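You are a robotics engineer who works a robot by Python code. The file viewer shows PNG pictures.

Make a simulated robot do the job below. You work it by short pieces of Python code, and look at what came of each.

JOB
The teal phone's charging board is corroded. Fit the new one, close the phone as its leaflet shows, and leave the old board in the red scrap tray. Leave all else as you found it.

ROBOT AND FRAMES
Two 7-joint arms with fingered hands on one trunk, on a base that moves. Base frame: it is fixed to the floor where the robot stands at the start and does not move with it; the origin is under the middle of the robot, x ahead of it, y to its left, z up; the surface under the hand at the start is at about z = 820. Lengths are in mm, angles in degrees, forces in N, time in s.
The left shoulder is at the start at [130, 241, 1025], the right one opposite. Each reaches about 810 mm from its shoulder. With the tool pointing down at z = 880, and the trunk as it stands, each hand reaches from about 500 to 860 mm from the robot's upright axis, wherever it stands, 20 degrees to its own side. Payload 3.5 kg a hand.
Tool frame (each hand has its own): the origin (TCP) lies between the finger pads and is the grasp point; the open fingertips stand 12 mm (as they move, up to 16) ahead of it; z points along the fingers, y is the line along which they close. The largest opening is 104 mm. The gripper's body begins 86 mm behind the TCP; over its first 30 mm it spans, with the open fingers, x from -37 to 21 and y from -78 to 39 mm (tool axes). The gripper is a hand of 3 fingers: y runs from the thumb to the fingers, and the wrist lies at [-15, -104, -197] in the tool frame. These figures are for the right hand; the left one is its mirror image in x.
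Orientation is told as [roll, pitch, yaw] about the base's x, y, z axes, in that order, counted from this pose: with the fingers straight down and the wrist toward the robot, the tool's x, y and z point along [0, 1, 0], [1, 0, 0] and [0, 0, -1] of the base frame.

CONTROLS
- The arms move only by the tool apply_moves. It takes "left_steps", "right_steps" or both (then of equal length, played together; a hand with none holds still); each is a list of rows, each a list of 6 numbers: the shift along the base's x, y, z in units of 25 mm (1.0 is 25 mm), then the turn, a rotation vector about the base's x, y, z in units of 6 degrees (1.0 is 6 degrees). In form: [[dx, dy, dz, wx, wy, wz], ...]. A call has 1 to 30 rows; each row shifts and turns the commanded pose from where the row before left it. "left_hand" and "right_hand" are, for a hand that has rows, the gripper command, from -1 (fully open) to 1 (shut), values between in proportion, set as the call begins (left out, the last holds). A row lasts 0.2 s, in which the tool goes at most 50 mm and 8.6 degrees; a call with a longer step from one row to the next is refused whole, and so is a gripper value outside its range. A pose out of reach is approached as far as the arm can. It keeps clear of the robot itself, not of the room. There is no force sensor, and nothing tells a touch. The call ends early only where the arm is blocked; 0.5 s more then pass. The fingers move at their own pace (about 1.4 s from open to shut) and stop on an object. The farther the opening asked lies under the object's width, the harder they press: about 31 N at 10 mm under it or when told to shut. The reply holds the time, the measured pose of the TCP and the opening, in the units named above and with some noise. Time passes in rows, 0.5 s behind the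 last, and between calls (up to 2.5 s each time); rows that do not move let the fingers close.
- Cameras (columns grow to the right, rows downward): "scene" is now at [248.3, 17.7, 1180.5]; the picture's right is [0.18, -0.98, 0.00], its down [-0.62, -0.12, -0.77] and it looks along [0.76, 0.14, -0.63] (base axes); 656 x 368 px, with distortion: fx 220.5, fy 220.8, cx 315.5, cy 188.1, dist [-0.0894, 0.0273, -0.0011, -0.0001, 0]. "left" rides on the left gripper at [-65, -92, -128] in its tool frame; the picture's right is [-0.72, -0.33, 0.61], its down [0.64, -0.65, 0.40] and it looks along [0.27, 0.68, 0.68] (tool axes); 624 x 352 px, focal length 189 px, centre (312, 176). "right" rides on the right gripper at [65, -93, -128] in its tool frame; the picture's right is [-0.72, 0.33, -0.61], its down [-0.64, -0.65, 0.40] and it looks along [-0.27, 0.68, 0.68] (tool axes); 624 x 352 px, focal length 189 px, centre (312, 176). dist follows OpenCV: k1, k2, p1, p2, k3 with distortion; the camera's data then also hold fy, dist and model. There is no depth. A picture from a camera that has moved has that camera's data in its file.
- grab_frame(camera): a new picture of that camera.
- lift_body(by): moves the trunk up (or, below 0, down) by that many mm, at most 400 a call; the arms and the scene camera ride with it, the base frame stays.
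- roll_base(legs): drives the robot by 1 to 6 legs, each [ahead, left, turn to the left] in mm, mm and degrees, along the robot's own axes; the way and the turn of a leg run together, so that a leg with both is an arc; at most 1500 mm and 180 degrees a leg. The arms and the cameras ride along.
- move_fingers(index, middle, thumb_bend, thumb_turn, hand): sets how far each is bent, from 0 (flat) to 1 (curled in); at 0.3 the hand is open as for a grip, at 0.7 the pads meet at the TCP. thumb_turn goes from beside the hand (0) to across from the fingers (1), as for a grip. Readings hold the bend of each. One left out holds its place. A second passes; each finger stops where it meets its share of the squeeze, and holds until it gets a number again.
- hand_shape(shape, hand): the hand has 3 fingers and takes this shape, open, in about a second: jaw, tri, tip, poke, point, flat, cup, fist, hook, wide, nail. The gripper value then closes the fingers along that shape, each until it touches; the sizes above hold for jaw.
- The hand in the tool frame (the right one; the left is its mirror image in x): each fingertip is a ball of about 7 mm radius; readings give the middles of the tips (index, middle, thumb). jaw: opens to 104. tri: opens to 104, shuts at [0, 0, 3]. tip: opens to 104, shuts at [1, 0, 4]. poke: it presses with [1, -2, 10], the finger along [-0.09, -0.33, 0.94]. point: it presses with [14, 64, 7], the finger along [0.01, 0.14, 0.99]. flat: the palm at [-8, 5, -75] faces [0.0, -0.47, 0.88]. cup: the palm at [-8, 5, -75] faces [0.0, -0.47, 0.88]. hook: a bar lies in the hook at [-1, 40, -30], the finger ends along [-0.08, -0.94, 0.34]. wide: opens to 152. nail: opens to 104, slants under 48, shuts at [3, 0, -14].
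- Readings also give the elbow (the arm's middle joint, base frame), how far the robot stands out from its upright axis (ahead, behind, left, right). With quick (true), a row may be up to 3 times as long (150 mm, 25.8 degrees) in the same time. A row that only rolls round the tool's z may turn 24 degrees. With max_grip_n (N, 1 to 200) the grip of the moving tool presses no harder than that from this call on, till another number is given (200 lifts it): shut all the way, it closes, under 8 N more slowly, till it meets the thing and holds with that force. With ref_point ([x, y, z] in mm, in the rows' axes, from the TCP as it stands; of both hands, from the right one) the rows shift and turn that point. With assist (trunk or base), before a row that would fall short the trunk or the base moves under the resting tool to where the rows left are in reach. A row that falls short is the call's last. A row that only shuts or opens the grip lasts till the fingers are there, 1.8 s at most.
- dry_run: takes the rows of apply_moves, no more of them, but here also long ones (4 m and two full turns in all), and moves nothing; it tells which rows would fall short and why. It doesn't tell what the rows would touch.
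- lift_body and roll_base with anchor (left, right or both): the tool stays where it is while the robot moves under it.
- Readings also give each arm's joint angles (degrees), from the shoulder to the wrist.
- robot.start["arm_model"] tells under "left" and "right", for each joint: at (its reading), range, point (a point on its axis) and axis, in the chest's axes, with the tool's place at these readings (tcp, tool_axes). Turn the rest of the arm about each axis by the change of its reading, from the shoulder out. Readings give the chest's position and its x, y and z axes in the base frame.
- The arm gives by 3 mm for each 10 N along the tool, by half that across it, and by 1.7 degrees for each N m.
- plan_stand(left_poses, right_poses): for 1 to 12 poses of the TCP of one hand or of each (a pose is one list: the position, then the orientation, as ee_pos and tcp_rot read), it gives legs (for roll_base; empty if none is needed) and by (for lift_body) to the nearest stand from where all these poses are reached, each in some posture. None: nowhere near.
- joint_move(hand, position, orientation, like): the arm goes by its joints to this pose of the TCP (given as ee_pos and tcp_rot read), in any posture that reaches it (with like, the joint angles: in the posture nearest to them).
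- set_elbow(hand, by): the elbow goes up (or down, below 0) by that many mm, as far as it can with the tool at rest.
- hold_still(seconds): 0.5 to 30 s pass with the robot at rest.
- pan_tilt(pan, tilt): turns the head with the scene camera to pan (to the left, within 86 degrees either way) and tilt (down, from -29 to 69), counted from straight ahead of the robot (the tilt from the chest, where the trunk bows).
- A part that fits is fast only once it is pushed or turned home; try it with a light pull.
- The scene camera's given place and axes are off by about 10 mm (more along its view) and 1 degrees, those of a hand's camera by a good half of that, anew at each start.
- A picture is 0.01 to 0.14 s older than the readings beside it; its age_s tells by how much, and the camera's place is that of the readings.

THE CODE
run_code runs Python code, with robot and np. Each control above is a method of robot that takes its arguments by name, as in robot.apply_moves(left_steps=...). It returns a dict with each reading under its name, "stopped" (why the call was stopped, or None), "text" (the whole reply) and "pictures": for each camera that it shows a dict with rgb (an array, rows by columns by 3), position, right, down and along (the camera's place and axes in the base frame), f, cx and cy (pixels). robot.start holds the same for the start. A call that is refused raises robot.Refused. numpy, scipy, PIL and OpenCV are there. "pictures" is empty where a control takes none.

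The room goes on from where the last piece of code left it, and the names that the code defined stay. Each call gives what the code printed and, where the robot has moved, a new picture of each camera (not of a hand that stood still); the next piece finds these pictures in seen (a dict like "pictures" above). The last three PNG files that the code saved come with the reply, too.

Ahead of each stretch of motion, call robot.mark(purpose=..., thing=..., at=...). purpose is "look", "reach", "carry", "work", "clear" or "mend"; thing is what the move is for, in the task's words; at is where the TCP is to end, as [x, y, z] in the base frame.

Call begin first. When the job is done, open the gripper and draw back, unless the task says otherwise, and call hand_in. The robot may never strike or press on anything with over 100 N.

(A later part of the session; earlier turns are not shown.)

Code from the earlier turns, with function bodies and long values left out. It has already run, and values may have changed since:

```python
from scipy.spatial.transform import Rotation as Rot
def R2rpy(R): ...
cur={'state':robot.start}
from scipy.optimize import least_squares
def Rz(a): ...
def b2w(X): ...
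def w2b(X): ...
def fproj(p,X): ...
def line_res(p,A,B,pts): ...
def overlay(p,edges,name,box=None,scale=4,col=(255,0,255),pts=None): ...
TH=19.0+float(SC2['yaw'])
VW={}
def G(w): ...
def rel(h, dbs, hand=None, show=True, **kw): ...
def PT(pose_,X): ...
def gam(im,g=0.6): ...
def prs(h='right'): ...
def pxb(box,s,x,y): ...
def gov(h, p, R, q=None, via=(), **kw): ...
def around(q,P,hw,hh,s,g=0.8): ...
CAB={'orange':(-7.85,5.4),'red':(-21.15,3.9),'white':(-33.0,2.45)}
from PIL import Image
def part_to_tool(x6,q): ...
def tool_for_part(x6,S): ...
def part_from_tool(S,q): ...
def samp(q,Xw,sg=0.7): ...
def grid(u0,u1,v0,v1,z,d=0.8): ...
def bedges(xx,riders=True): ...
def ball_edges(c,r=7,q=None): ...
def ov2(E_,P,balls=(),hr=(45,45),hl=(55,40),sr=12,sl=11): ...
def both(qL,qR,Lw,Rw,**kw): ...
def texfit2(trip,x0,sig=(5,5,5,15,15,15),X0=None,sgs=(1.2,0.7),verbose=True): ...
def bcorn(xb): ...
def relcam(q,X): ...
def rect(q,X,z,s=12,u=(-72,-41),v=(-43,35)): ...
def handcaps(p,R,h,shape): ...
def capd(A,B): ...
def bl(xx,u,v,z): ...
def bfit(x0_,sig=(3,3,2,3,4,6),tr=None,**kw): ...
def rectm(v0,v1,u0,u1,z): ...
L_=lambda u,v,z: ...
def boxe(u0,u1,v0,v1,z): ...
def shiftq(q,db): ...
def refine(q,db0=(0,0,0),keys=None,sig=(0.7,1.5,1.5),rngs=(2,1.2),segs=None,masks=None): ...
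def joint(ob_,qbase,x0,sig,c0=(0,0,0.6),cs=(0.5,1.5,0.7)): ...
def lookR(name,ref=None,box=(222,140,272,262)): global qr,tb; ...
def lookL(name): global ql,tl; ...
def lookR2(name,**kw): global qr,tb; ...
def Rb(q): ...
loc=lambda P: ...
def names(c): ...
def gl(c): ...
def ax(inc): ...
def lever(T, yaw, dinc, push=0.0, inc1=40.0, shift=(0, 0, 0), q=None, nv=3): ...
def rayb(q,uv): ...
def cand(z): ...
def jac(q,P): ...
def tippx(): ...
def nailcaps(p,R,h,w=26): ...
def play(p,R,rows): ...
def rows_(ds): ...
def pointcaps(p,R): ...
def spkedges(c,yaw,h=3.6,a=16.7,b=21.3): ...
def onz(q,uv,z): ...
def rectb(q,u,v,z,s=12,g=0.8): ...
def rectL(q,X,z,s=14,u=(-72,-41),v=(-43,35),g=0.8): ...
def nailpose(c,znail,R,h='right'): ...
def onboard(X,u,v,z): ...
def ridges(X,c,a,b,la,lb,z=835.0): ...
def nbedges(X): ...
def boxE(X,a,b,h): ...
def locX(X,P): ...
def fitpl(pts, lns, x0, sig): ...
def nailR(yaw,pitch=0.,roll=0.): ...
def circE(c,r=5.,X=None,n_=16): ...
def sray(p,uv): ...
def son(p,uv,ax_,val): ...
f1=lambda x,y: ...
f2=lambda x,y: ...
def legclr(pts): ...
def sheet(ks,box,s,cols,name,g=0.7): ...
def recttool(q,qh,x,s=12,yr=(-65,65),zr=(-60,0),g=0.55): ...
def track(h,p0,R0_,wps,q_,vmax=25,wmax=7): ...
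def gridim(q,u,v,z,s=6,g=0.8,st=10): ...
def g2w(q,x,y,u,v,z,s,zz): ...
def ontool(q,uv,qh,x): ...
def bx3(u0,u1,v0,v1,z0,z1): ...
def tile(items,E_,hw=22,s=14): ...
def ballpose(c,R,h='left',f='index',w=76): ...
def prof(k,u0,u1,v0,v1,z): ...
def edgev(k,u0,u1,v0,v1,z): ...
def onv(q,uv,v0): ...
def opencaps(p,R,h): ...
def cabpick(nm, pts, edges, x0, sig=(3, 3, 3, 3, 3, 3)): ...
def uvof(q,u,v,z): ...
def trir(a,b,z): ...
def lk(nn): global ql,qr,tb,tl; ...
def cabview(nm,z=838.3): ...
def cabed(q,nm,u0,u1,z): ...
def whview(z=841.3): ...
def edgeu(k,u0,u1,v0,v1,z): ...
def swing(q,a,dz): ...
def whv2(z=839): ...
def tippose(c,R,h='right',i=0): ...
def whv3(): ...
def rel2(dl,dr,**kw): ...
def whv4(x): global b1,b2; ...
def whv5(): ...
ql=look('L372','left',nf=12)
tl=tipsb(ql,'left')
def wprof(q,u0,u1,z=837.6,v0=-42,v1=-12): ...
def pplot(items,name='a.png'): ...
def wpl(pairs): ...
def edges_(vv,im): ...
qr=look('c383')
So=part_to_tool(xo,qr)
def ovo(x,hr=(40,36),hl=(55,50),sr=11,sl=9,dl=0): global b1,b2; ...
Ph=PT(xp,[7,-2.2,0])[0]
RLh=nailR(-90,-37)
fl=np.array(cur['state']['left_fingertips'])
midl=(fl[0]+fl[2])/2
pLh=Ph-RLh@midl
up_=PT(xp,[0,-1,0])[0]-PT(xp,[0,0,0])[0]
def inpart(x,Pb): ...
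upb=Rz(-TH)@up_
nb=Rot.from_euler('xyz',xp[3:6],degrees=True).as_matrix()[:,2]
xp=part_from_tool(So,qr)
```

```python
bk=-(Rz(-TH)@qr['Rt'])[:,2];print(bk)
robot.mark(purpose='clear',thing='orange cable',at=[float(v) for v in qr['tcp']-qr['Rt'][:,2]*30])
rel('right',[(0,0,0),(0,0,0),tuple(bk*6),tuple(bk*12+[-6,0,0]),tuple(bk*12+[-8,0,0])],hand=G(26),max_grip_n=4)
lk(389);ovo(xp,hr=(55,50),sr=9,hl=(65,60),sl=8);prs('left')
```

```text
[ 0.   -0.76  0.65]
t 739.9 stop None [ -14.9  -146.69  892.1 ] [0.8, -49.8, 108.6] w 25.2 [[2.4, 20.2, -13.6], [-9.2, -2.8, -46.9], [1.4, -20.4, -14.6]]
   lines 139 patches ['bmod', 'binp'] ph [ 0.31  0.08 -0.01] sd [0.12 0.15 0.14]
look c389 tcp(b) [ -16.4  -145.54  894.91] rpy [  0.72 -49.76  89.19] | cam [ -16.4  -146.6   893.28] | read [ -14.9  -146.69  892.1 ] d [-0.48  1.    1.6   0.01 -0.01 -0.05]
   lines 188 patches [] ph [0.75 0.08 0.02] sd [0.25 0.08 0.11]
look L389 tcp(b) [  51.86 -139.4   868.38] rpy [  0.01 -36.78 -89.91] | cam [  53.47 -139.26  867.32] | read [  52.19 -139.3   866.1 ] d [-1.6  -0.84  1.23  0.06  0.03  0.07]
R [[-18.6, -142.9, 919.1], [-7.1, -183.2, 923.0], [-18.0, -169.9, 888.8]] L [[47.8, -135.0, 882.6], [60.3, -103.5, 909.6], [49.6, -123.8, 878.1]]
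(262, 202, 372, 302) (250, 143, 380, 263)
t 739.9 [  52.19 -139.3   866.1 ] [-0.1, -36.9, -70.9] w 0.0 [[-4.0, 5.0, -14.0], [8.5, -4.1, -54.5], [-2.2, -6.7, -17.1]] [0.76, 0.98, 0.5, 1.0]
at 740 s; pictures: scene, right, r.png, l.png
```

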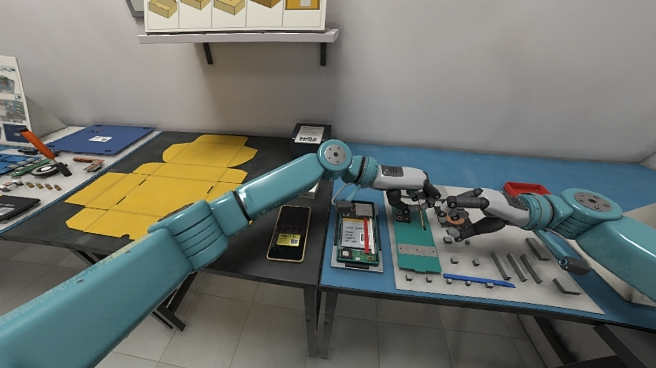

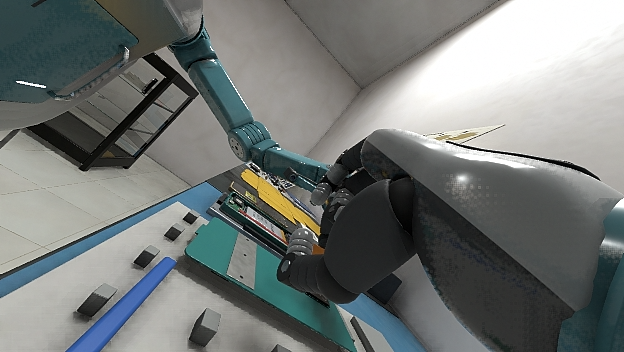

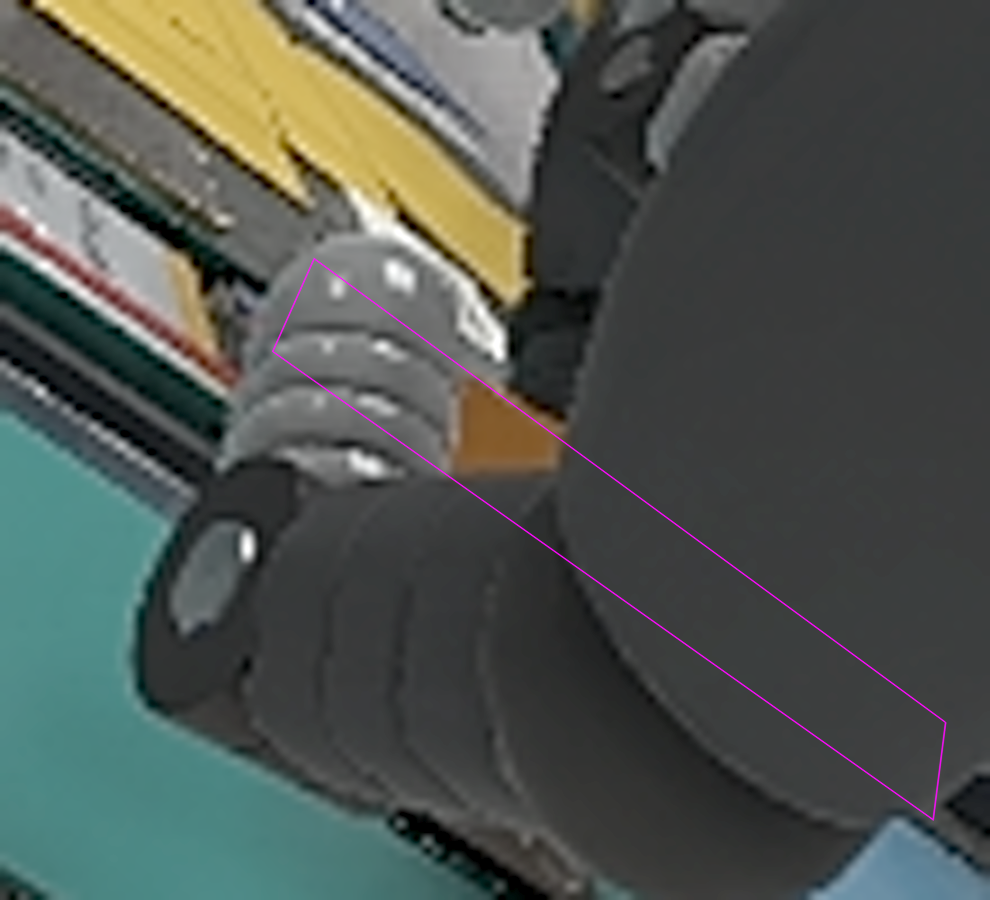

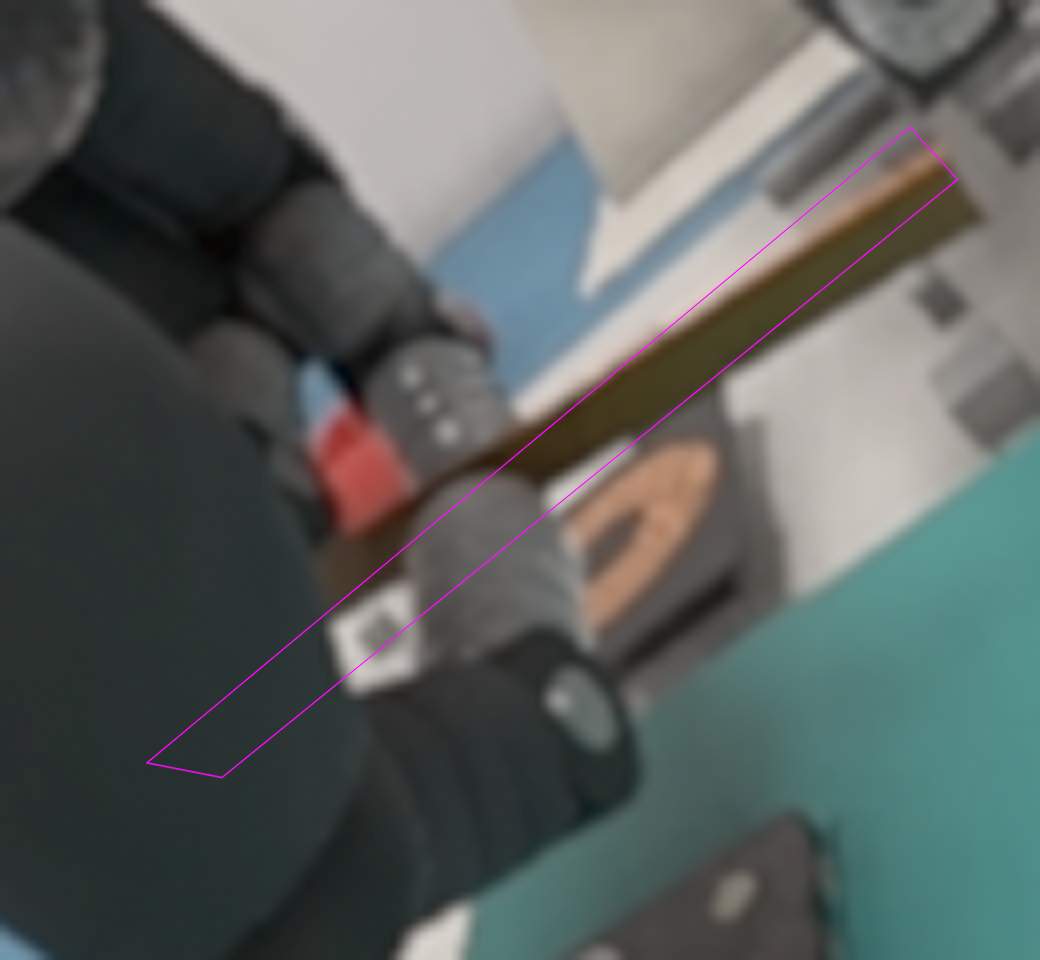

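```python
bL=(250,143,380,263);bR=(262,202,372,302)
def cabgrip(pts,edges,x0,Pw,Pl,sP=(1.5,1.0,0.5),sig=(5,5,5,10,10,10),nm='orange'):
    hw=CAB[nm][1];x0=np.array(x0,float)
    def f(v):
        r=[(fproj(q,PT(v,X))[0]-uv)/0.4 for q,uv,X in pts]
        for q,uv,sd in edges:
            A,B=PT(v,[[-50,sd*hw,0],[50,sd*hw,0]]);r.append(np.atleast_1d(line_res(q,A,B,np.array([uv])))/0.4)
        r.append((inpart(v,Pw)-Pl)/np.array(sP))
        return np.concatenate(r+[(v-x0)/np.array(sig)])
    s=least_squares(f,x0);print('fit',s.x.round(2),'res',(s.fun[:-6]*0.4).round(1),'near',w2b(PT(s.x,[-50.3,0,0]))[0].round(2),'far',w2b(PT(s.x,[50.3,0,0]))[0].round(2),'P',inpart(s.x,Pw).round(1));return s.x
pts=[(ql,pxb(bL,8,945,150),[-50.3,-5.4,0]),(ql,pxb(bL,8,987,218),[-50.3,5.4,0])]
ed=[(ql,pxb(bL,8,*p),-1) for p in [(740,283),(540,417),(350,540)]]+[(ql,pxb(bL,8,*p),1) for p in [(800,325),(600,448),(350,600)]]+[(qr,pxb(bR,9,490,385),-1),(qr,pxb(bR,9,560,425),-1)]
xg=cabgrip(pts,ed,xp+[0,0,0,10,0,0],(tl[0]+tl[2])/2,np.array([5.3,-1.7,0]))
SL=part_to_tool(xg,ql)
xt=np.array([-0.3,-2.0,858.,283,0,0]);Tt=tool_for_part(xt,SL);print(w2b(Tt[0]),R2rpy(Rz(-TH)@Tt[1]))
```

```text
fit [  42.17 -129.03  880.29 -128.48   -6.53   -3.52] res [-0.1  0.7 -0.  -0.9  0.3 -0.4 -0.5  0.2  0.3  0.6 -0.1 -0.2  0.3  0.9  0.4] near [  -7.71 -125.96  874.57] far [  92.05 -132.1   886.01] P [6.5 0.5 0.5]
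[  8.59   2.1  842.27] [ -1.26  14.98 -82.97]
at 740 s; pictures: none, as the robot has not moved
```

```python
xt=np.array([-0.3,-2.0,856.,269,0,0]);Tt=tool_for_part(xt,SL);print(w2b(Tt[0]),R2rpy(Rz(-TH)@Tt[1]))
Tm=tool_for_part(np.array([12,-35,876.,258,-2,-1]),SL)
Ro=nailR(90,2);po=b2w(np.array([-40,-88,872.]))
print(capd(nailcaps(po,Ro,'right',26),nailcaps(Tt[0],Tt[1],'left',0)),capd(opencaps(po,Ro,'right'),nailcaps(Tt[0],Tt[1],'left',0)))
r=both(ql,qr,[Tm,Tt],[(po,Ro)],vL=22,wL=6,vR=15,wR=7,fR=1,mark=('carry','orange cable','left'))
lk(390);xp=part_from_tool(SL,ql);print(xp);ovo(xp,hr=(50,45),sr=10,hl=(55,50),sl=9,dl=-15)
```

```text
[  8.59  -1.83 839.75] [ -2.95   1.08 -83.21]
(np.float64(18.2), 4, 2) (np.float64(20.6), 4, 2)
t 742.4 stopped None
  left [659.3, 171.8, 835.7] [-3.2, 1.0, -64.2] w 0.0 nail q [105.5, 20.9, -84.7, 85.5, 101.5, -60.7, -19.1]
  right [643.2, 71.7, 870.6] [0.2, 2.0, 109.3] w 25.2 nail q [100.3, 42.8, -71.1, 103.3, 106.7, -75.0, -33.0]
   lines 161 patches ['lab', 'lab2', 'scrNR', 'tph_nr'] ph [0.75 0.08 0.02] sd [0.16 0.16 0.22]
look c390 tcp(b) [-40.54 -89.28 871.12] rpy [ 0.26  2.   90.05] | cam [-40.13 -90.22 870.43] | read [-38.83 -90.56 870.6 ] d [-0.89  0.83  0.69 -0.01 -0.01 -0.11]
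   lines 182 patches ['scrNL', 'bmod', 'binp'] ph [ 0.27 -0.29  0.04] sd [0.14 0.09 0.21]
look L390 tcp(b) [  9.6   -2.46 837.71] rpy [ -3.25   1.05 -83.48] | cam [  9.76  -2.42 835.87] | read [  9.37  -1.37 835.7 ] d [-0.22 -0.23  1.86  0.03 -0.01  0.05]
R [[-42.9, -68.6, 884.0], [-31.1, -90.4, 918.0], [-41.9, -109.2, 886.4]] L [[7.0, -8.0, 851.8], [20.7, 1.9, 891.7], [7.7, 3.7, 855.0]]
[  0.79  -2.57 854.01 -91.07   0.29  -0.27]
(284, 130, 384, 220) (274, 141, 384, 241)
at 742 s; pictures: scene, right, left, r.png, l.png
```

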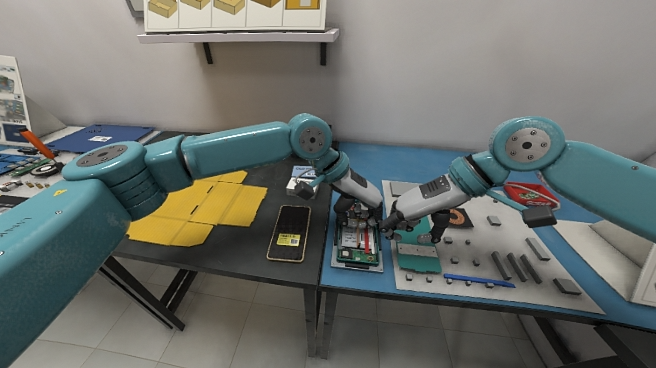

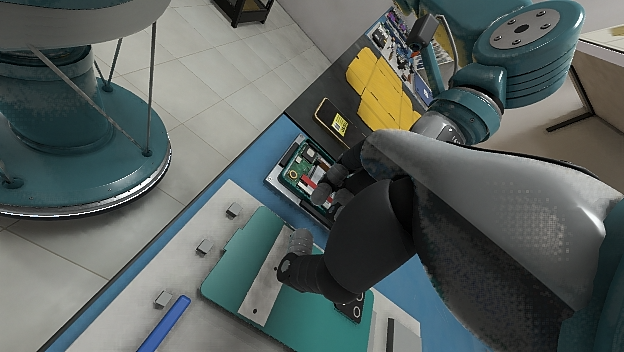

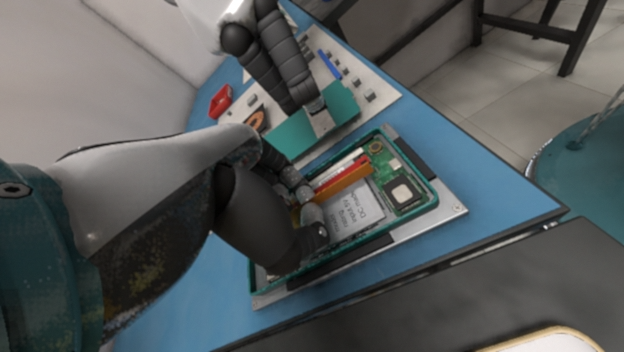

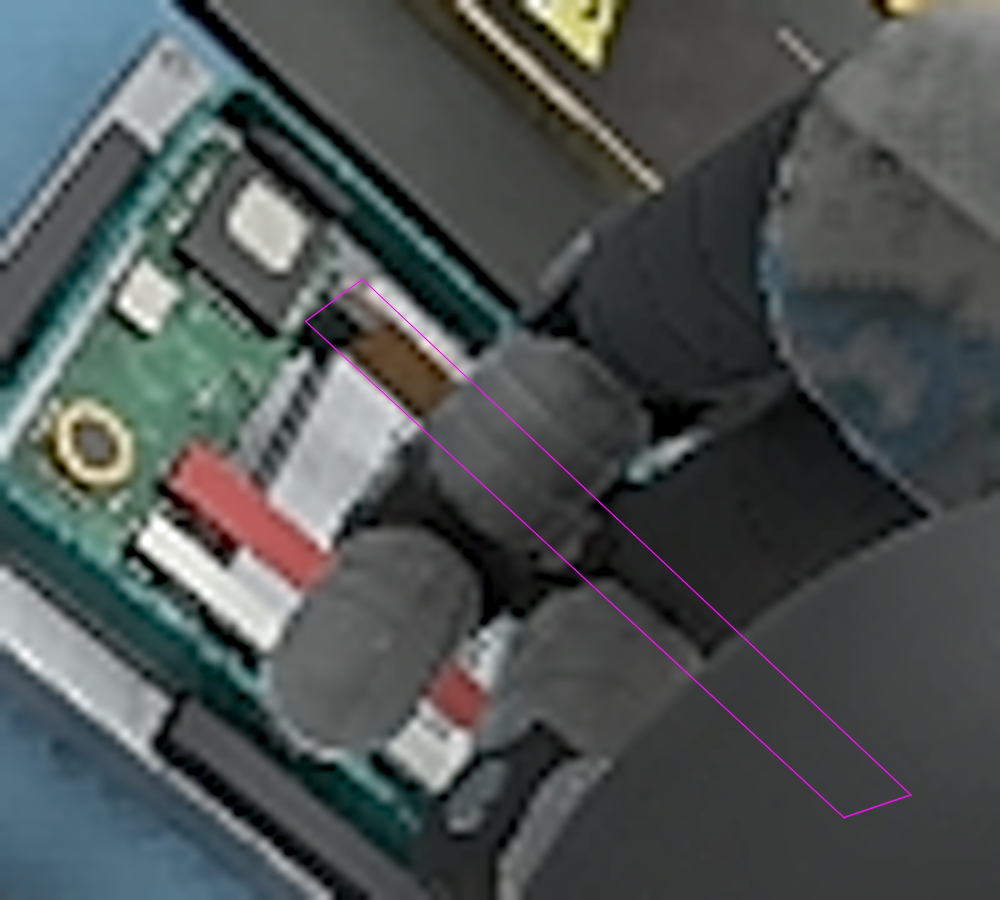

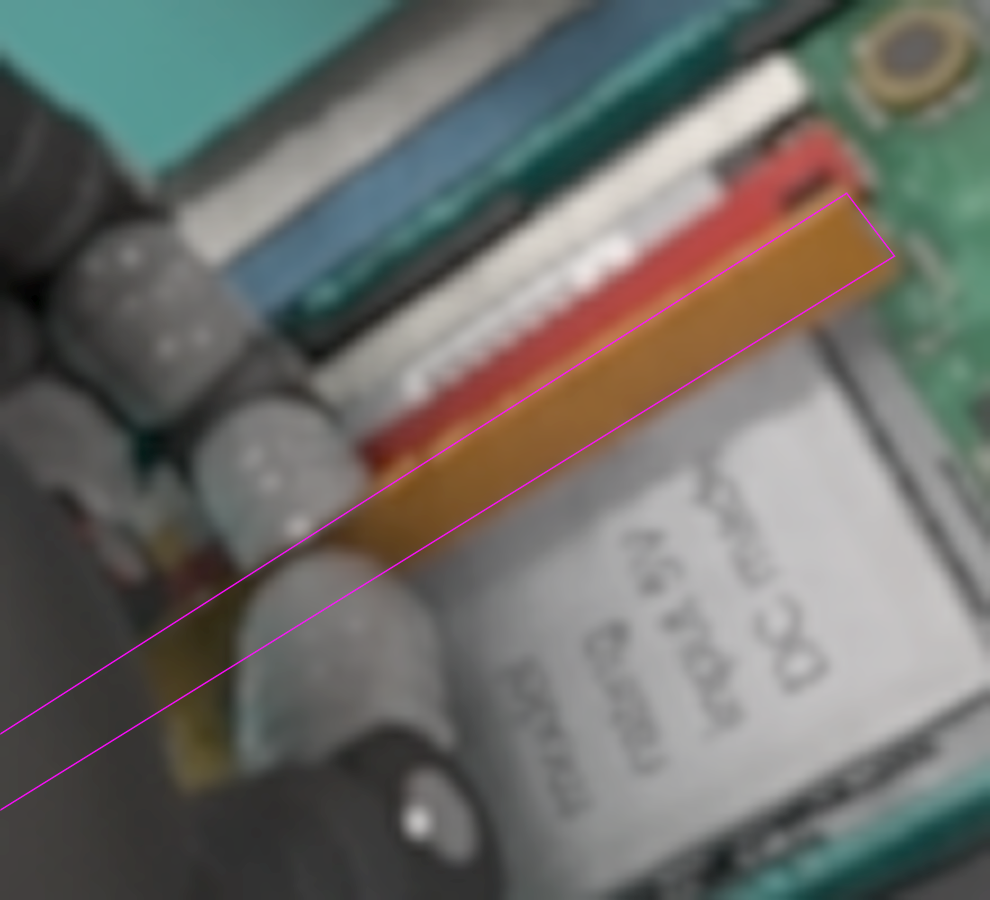

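```python
_,bR=around(qr,w2b(PT(xp,[-42,0,0]))[0],14,14,1);Image.fromarray(gam(overlay(qr,[],None,bR,32),0.6)).save('r.png')
_,bL=around(ql,w2b(PT(xp,[-14,0,0]))[0],46,36,1);Image.fromarray(gam(overlay(ql,[],None,bL,12),0.9)).save('l.png');print(bR,bL)
```

```text
(307, 150, 335, 178) (282, 155, 374, 227)
at 742 s; pictures: r.png, l.png
```

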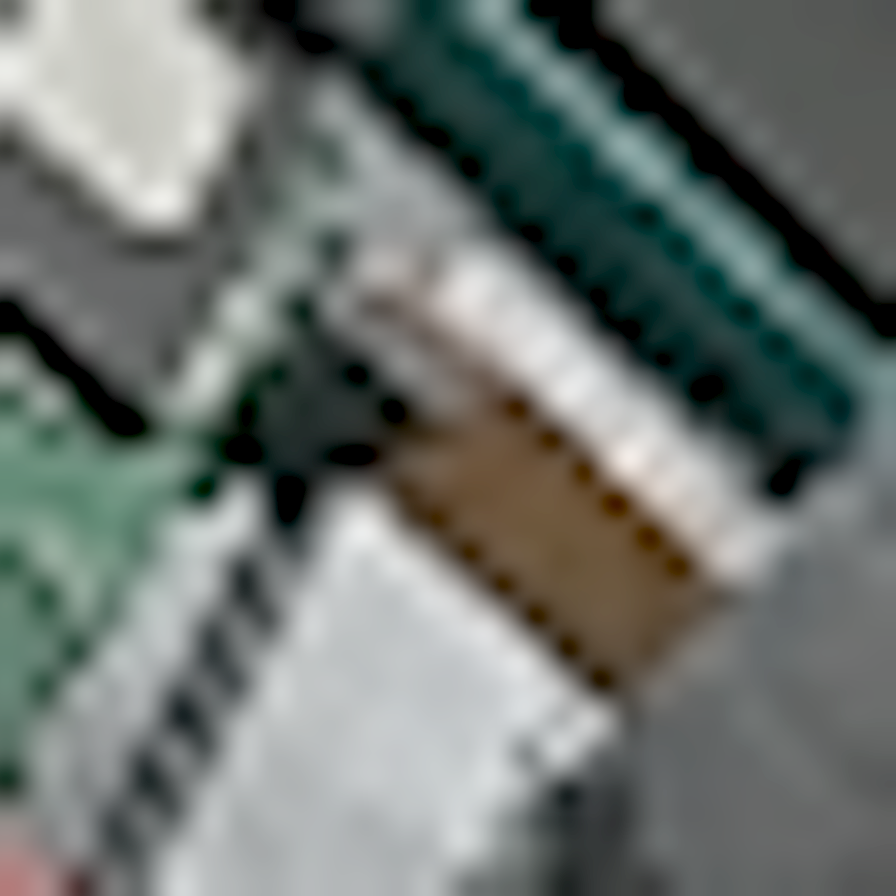

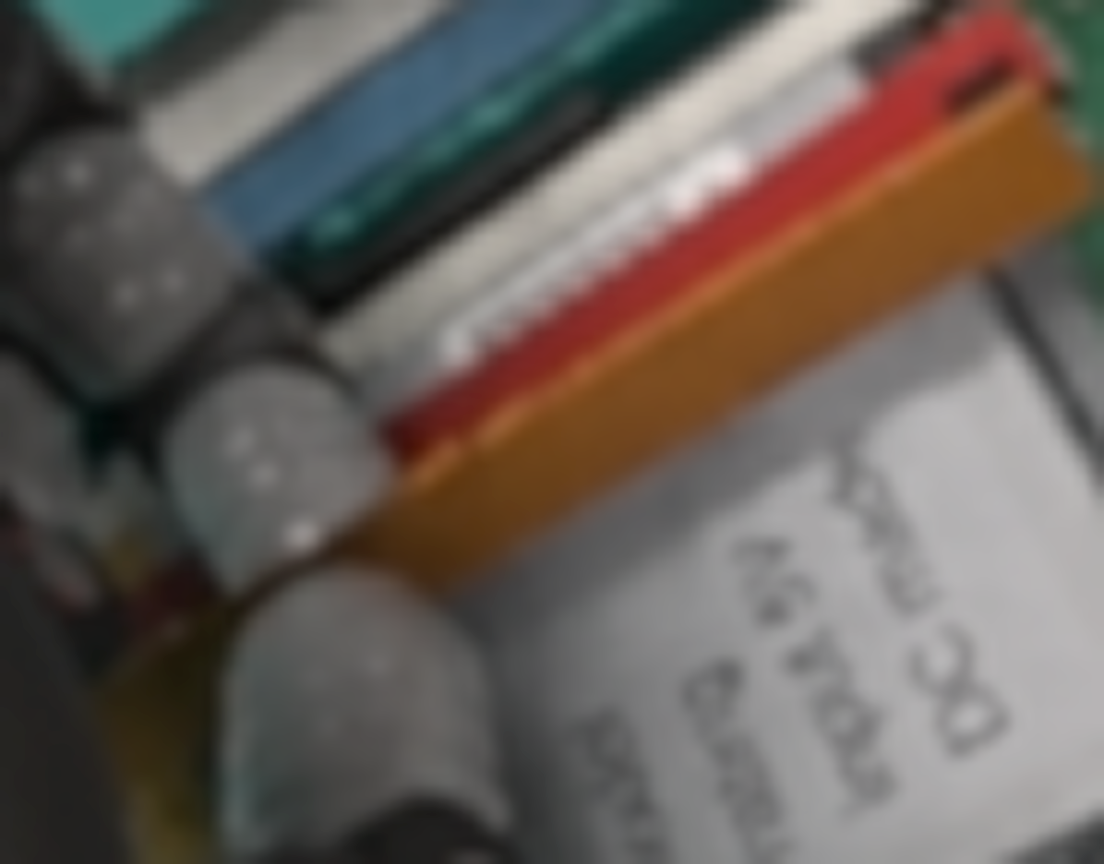

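```python
pts=[(ql,pxb(bL,12,1032,88),[-50.3,-5.4,0]),(ql,pxb(bL,12,1098,190),[-50.3,5.4,0]),(qr,pxb(bR,32,362,272),[-50.3,-5.4,0])]
ed=[(ql,pxb(bL,12,*p),-1) for p in [(750,260),(450,452),(150,652)]]+[(ql,pxb(bL,12,*p),1) for p in [(800,378),(480,575)]]+[(qr,pxb(bR,32,*p),-1) for p in [(540,410),(700,570)]]+[(qr,pxb(bR,32,*p),1) for p in [(420,535),(600,700)]]
xg=cabgrip(pts,ed,xp+[0,0,0,10,0,0],(tl[0]+tl[2])/2,np.array([5.3,-1.7,0]),sP=(2,1.3,0.7))
SL=part_to_tool(xg,ql)
print(w2b(PT(xg,[[-50.3,5.4,0],[0,5.4,0],[50.3,5.4,0]])).round(1))
ovo(xg,hr=(30,28),sr=15,hl=(55,45),sl=9,dl=-15)
```

```text
fit [  0.85  -2.14 853.85 -80.85  -0.69   0.49] res [-0.1 -0.3  0.6 -0.   1.   0.4  0.2  0.3 -0.3  0.   0.1 -0.2  0.2 -0.4 -0.3  0.2  0.7 -0.1] near [-49.44  -2.57 853.24] far [ 51.15  -1.71 854.45] P [ 6.5  0.5 -0.1]
[[-49.4  -1.7 847.9]
 [  0.9  -1.3 848.5]
 [ 51.2  -0.8 849.1]]
(304, 148, 364, 204) (274, 146, 384, 236)
at 742 s; pictures: r.png, l.png
```

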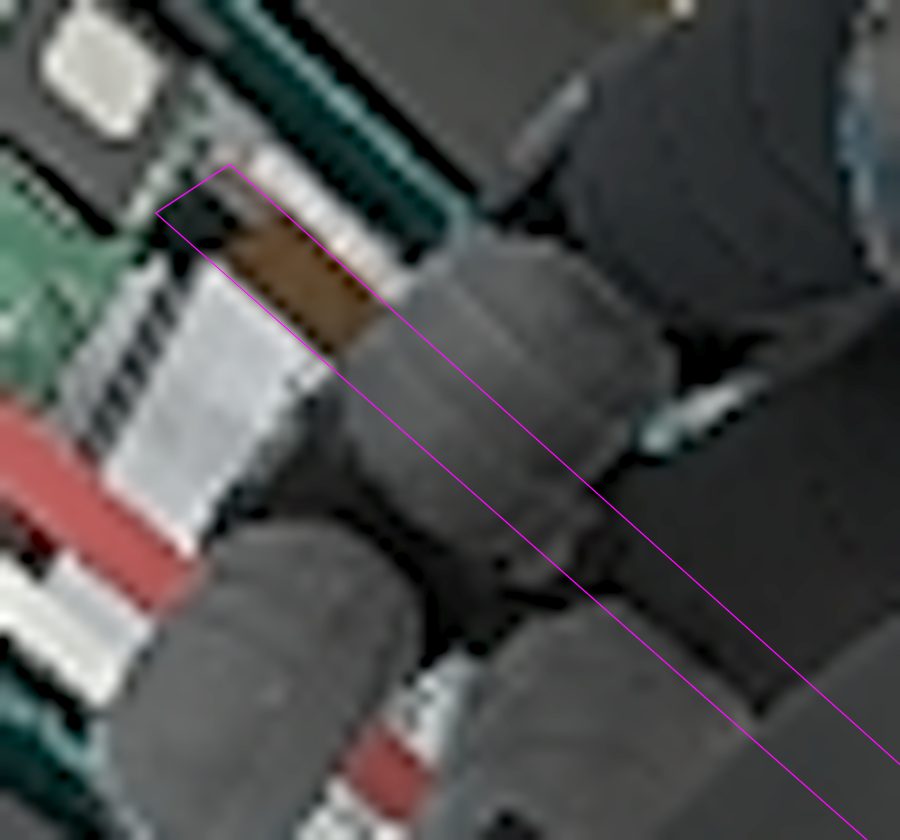

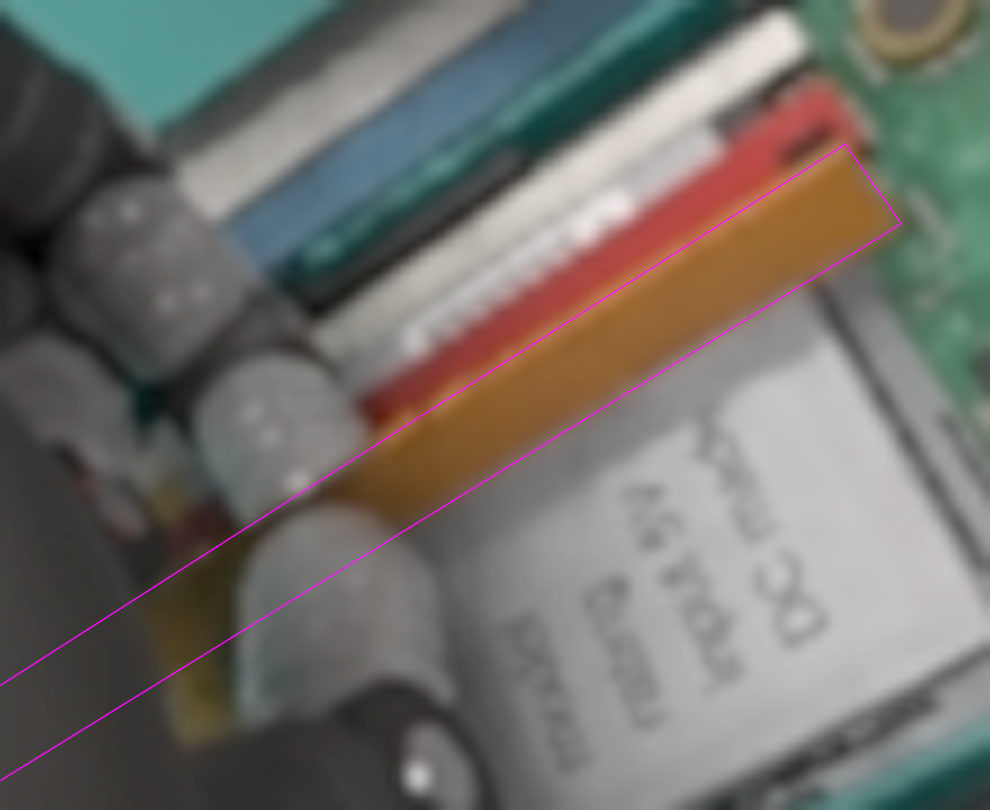

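```python
Image.fromarray(np.hstack([gridim(qr,(-60,-35),(-40,8),837.6,s=14,g=0.7,st=5),gridim(ql,(-60,-35),(-40,8),837.6,s=14,g=0.7,st=5)])).save('a.png')
Image.fromarray(np.hstack([gridim(VW['L381'],(25,65),(-40,8),837.6,s=14,g=0.7,st=5),gridim(VW['L376'],(25,65),(-40,8),837.6,s=14,g=0.7,st=5)])).save('l.png')
```

```text
at 742 s; pictures: a.png, l.png
```

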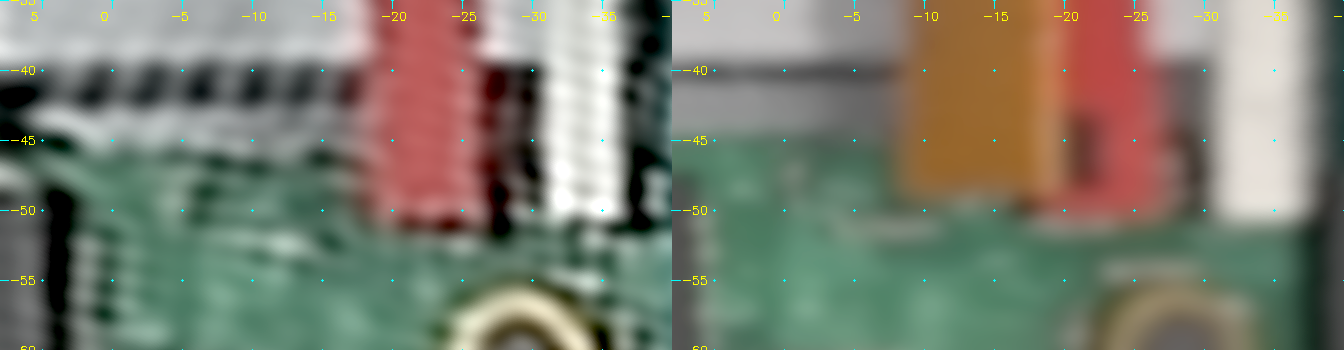

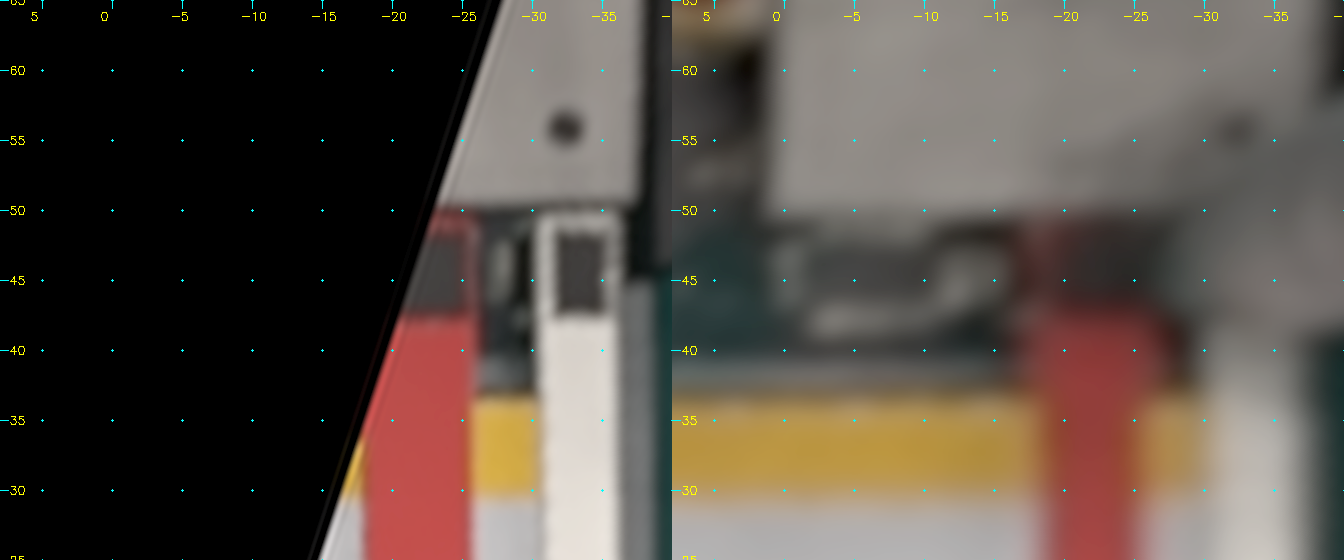

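```python
xt=np.array([-0.9,-1.75,847.6,xg[3],-0.2,0.1]);Tt=tool_for_part(xt,SL);print(w2b(Tt[0]),R2rpy(Rz(-TH)@Tt[1]))
gov('left',Tt[0],Tt[1],ql,vmax=3,mark=('carry','orange cable'))
lk(391);xp=part_from_tool(SL,ql);print(xp,w2b(PT(xp,[[-50.3,5.4,0],[50.3,5.4,0]])).round(1));ovo(xp,hr=(30,28),sr=15,hl=(55,45),sl=9,dl=-15)
```

```text
[  7.71  -2.13 831.39] [ -3.73   1.1  -83.89]
t 743.6 [  8.63  -0.15 830.7 ] [-3.7, 0.9, -64.3] w 0.0 [[-4.0, 5.0, -14.0], [8.5, -4.1, -54.5], [-2.2, -6.7, -17.1]] [0.76, 0.98, 0.5, 1.0]
   lines 161 patches ['lab', 'lab2', 'scrNR', 'tph_nr'] ph [0.75 0.08 0.02] sd [0.16 0.16 0.22]
look c391 tcp(b) [-40.64 -89.18 871.14] rpy [ 0.25  1.88 90.06] | cam [-40.2  -90.09 870.44] | read [-38.92 -90.53 870.6 ] d [-0.92  0.8   0.71 -0.01 -0.02 -0.11]
   lines 177 patches ['scrNL', 'bmod', 'binp'] ph [ 0.43 -0.32  0.07] sd [0.14 0.09 0.2 ]
look L391 tcp(b) [  7.68  -1.3  833.01] rpy [ -3.71   1.03 -83.52] | cam [  7.92   0.27 831.51] | read [  8.63  -0.15 830.7 ] d [ 0.17 -1.7   1.47  0.02 -0.03  0.06]
R [[-43.0, -68.5, 884.1], [-31.2, -90.4, 918.1], [-42.0, -109.1, 886.4]] L [[5.2, -6.9, 847.1], [19.3, 3.2, 886.9], [5.9, 4.9, 850.3]]
[ -0.94  -0.96 849.21 -80.92  -0.23   0.46] [[-51.2  -0.5 843.7]
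 [ 49.4   0.3 844.1]]
(301, 148, 361, 204) (274, 146, 384, 236)
at 744 s; pictures: scene, left, r.png, l.png
```

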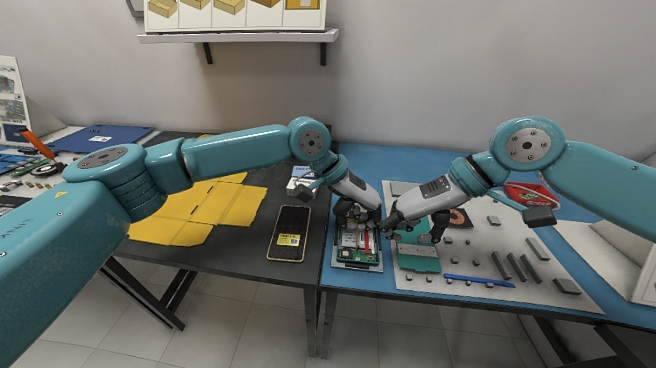

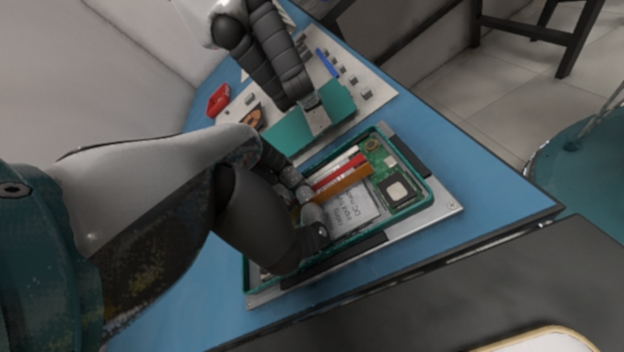

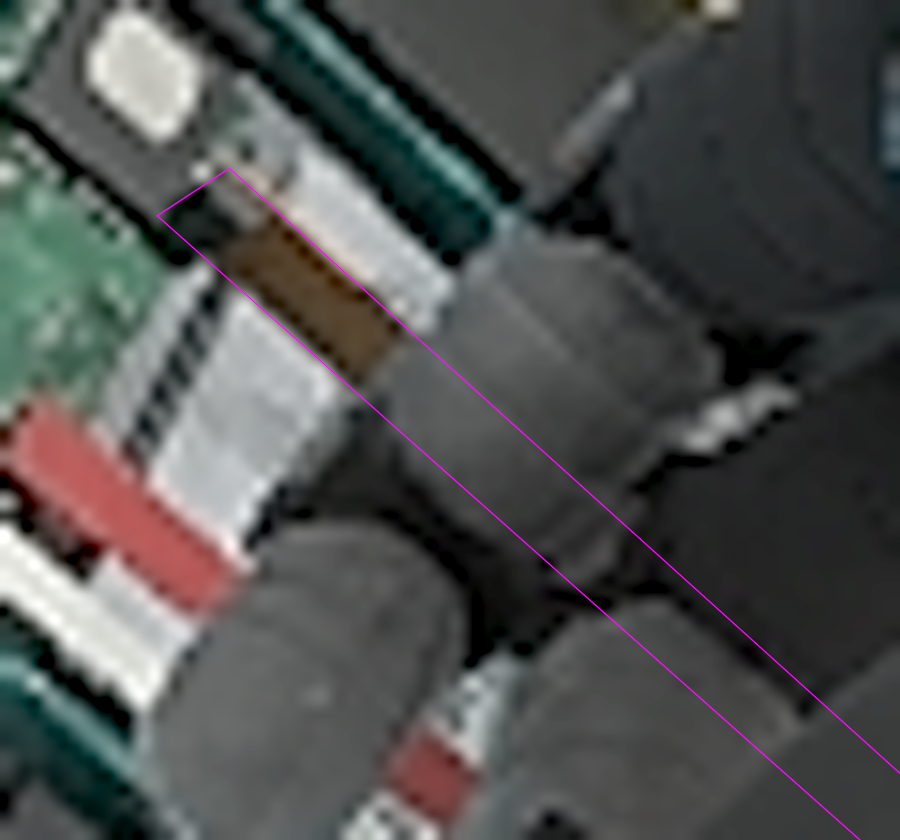

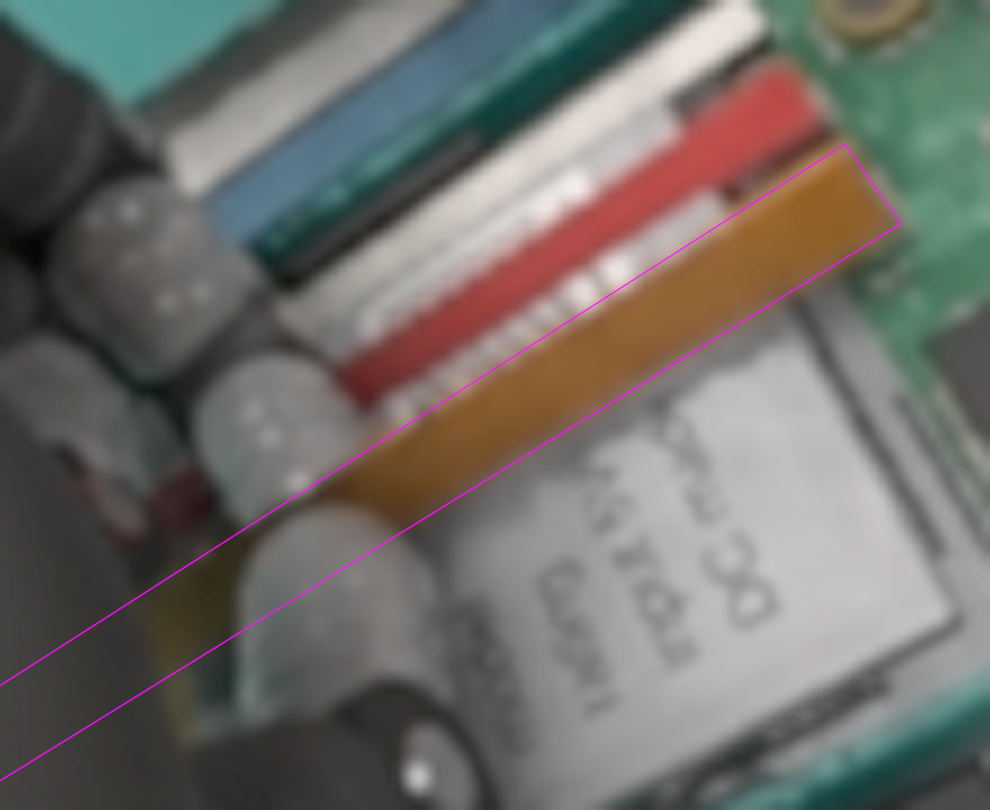

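```python
robot.mark(purpose='carry',thing='orange cable',at=[float(v) for v in ql['tcp']+Rz(TH)@np.array([0,-0.8,-2.3])])
rel('left',[(0,-0.8,-2.3),(0,0,0)])
rel('left',[(0,0,0)],hand=G(8),max_grip_n=4)
lk(392);xq=np.array([-0.9,-3.0,841.7,300,0,0.2]);ovo(xq,hr=(30,28),sr=15,hl=(55,45),sl=9,dl=-15)
```

```text
t 744.1 stop None [  6.35  -0.63 827.6 ] [-3.7, 0.9, -64.3] w 0.0 [[-4.0, 5.0, -14.0], [8.5, -4.1, -54.5], [-2.2, -6.7, -17.1]]
t 745.3 stop None [  6.31  -0.72 827.8 ] [-3.7, 0.9, -64.3] w 7.4 [[-3.3, 11.0, -13.6], [7.9, -4.1, -52.4], [-2.3, -11.3, -16.7]]
   lines 161 patches ['lab', 'lab2', 'scrNR', 'tph_nr'] ph [0.75 0.08 0.02] sd [0.16 0.16 0.21]
look c392 tcp(b) [-40.61 -89.14 871.13] rpy [ 0.25  1.88 90.07] | cam [-40.21 -90.09 870.44] | read [-38.89 -90.43 870.6 ] d [-0.9   0.85  0.69 -0.01 -0.01 -0.11]
   lines 175 patches ['scrNL', 'bmod', 'binp'] ph [ 0.39 -0.29  0.05] sd [0.13 0.09 0.19]
look L392 tcp(b) [  6.71  -1.4  831.09] rpy [ -3.62   1.02 -83.53] | cam [  8.07  -1.43 829.99] | read [  6.31  -0.72 827.8 ] d [-1.3  -0.57  1.15  0.05  0.01  0.03]
R [[-43.0, -68.5, 884.1], [-31.2, -90.4, 918.1], [-41.9, -109.0, 886.4]] L [[5.6, -12.8, 844.7], [17.5, 3.0, 882.9], [4.2, 9.4, 848.1]]
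(296, 151, 356, 207) (276, 148, 386, 238)
at 745 s; pictures: scene, left, r.png, l.png
```

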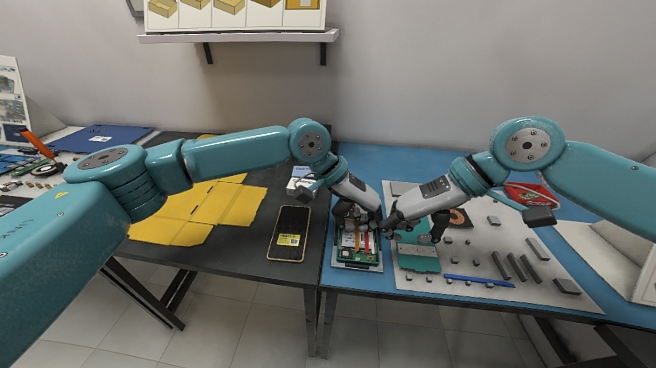

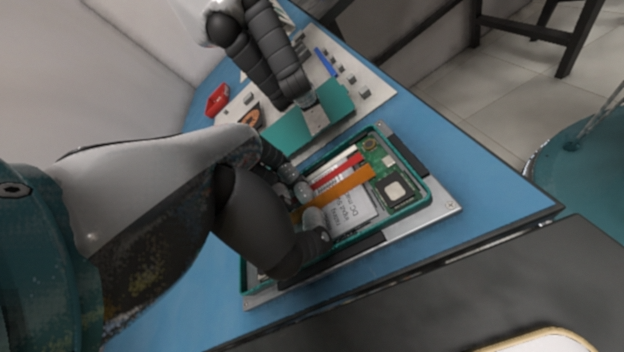

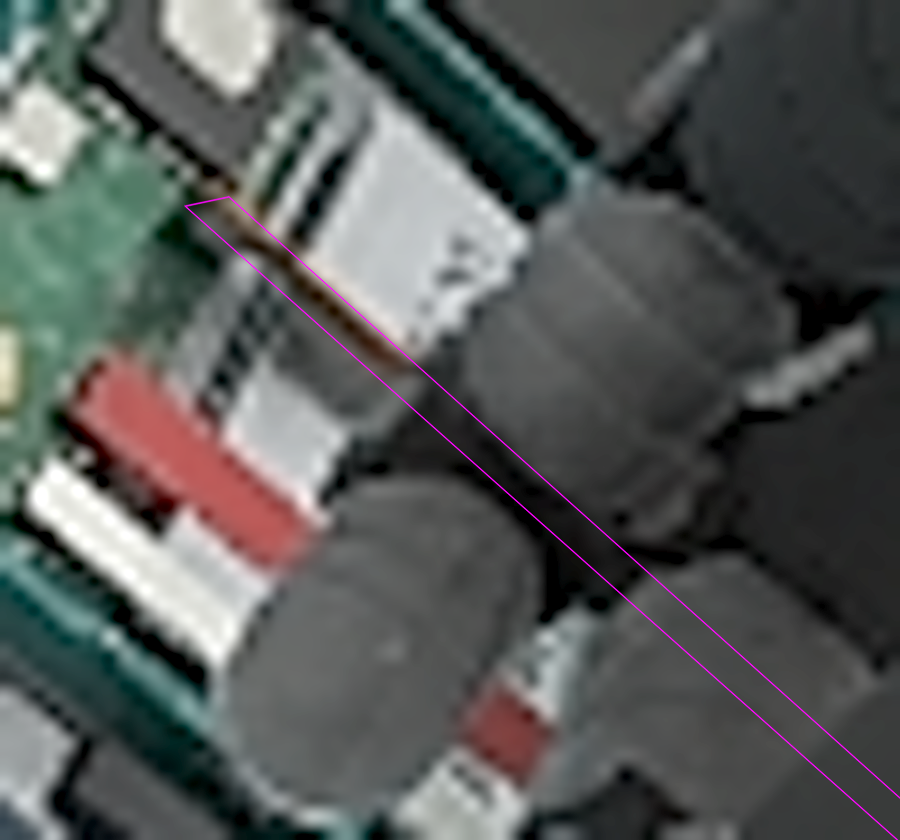

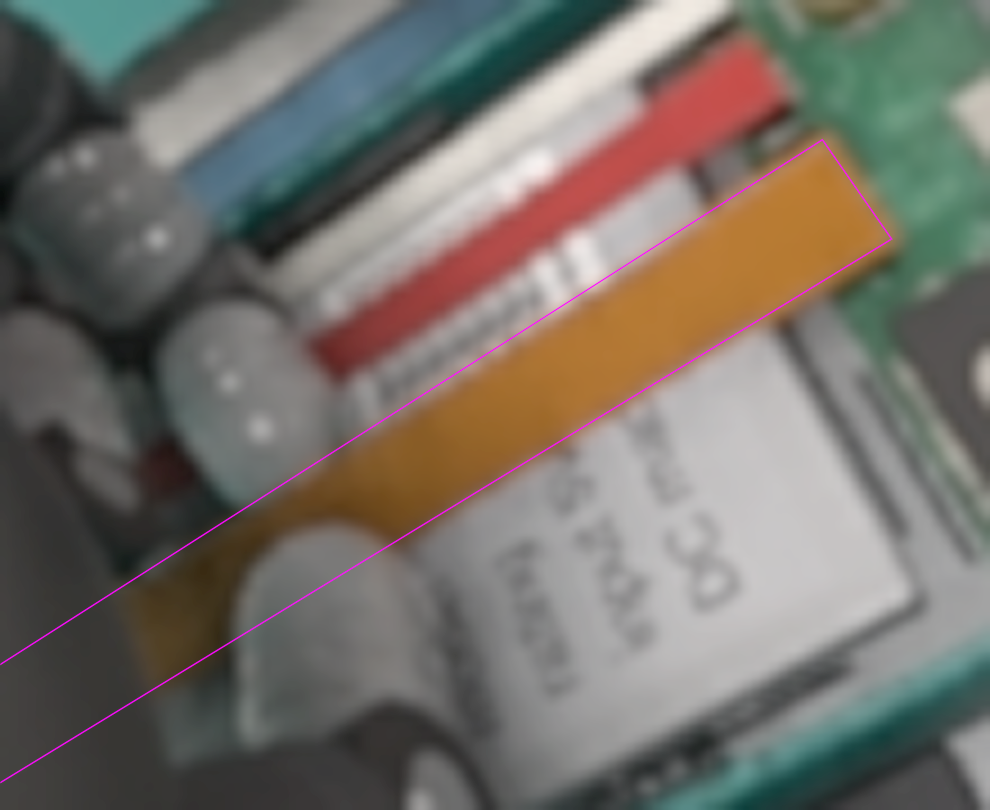

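```python
robot.mark(purpose='clear',thing='orange cable',at=[float(v) for v in ql['tcp']+[0,0,1.2]])
rel('left',[(0,0,0.6),(0,0,0.6),(0,0,0)],hand=G(29),max_grip_n=4)
lk(393);xs=np.array([-0.3,-8.6,837.6,0,0,0]);ovo(xs,hr=(30,28),sr=15,hl=(55,45),sl=9,dl=-15)
Image.fromarray(np.hstack([gridim(ql,(-60,40),(-30,10),837.6,s=10,g=0.7,st=5),gridim(qr,(-60,40),(-30,10),837.6,s=10,g=0.7,st=5)])).save('a.png')
```

```text
t 746.8 stop None [  6.83  -2.6  831.3 ] [-3.7, 0.8, -64.3] w 31.5 [[-2.3, 23.0, -14.7], [9.1, -3.7, -47.4], [-2.6, -23.6, -14.8]]
   lines 161 patches ['lab', 'lab2', 'scrNL', 'scrNR', 'tph_nr'] ph [0.75 0.08 0.02] sd [0.16 0.15 0.21]
look c393 tcp(b) [-40.64 -89.23 871.11] rpy [ 0.25  1.88 90.07] | cam [-40.23 -90.18 870.45] | read [-38.92 -90.53 870.6 ] d [-0.9   0.85  0.67 -0.01 -0.01 -0.11]
   lines 177 patches ['scrNL', 'bmod', 'binp'] ph [ 0.75 -0.41  0.07] sd [0.13 0.09 0.2 ]
look L393 tcp(b) [  6.7   -3.18 832.27] rpy [ -3.64   0.98 -83.54] | cam [  7.17  -1.27 830.95] | read [  6.83  -2.6  831.3 ] d [ 0.09 -2.04  1.3   0.01 -0.02  0.04]
R [[-43.0, -68.6, 884.0], [-31.2, -90.5, 918.0], [-42.0, -109.1, 886.4]] L [[8.0, -26.4, 846.7], [18.4, 1.1, 879.1], [2.4, 19.8, 847.6]]
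(293, 155, 353, 211) (277, 147, 387, 237)
at 747 s; pictures: scene, left, r.png, l.png, a.png
```

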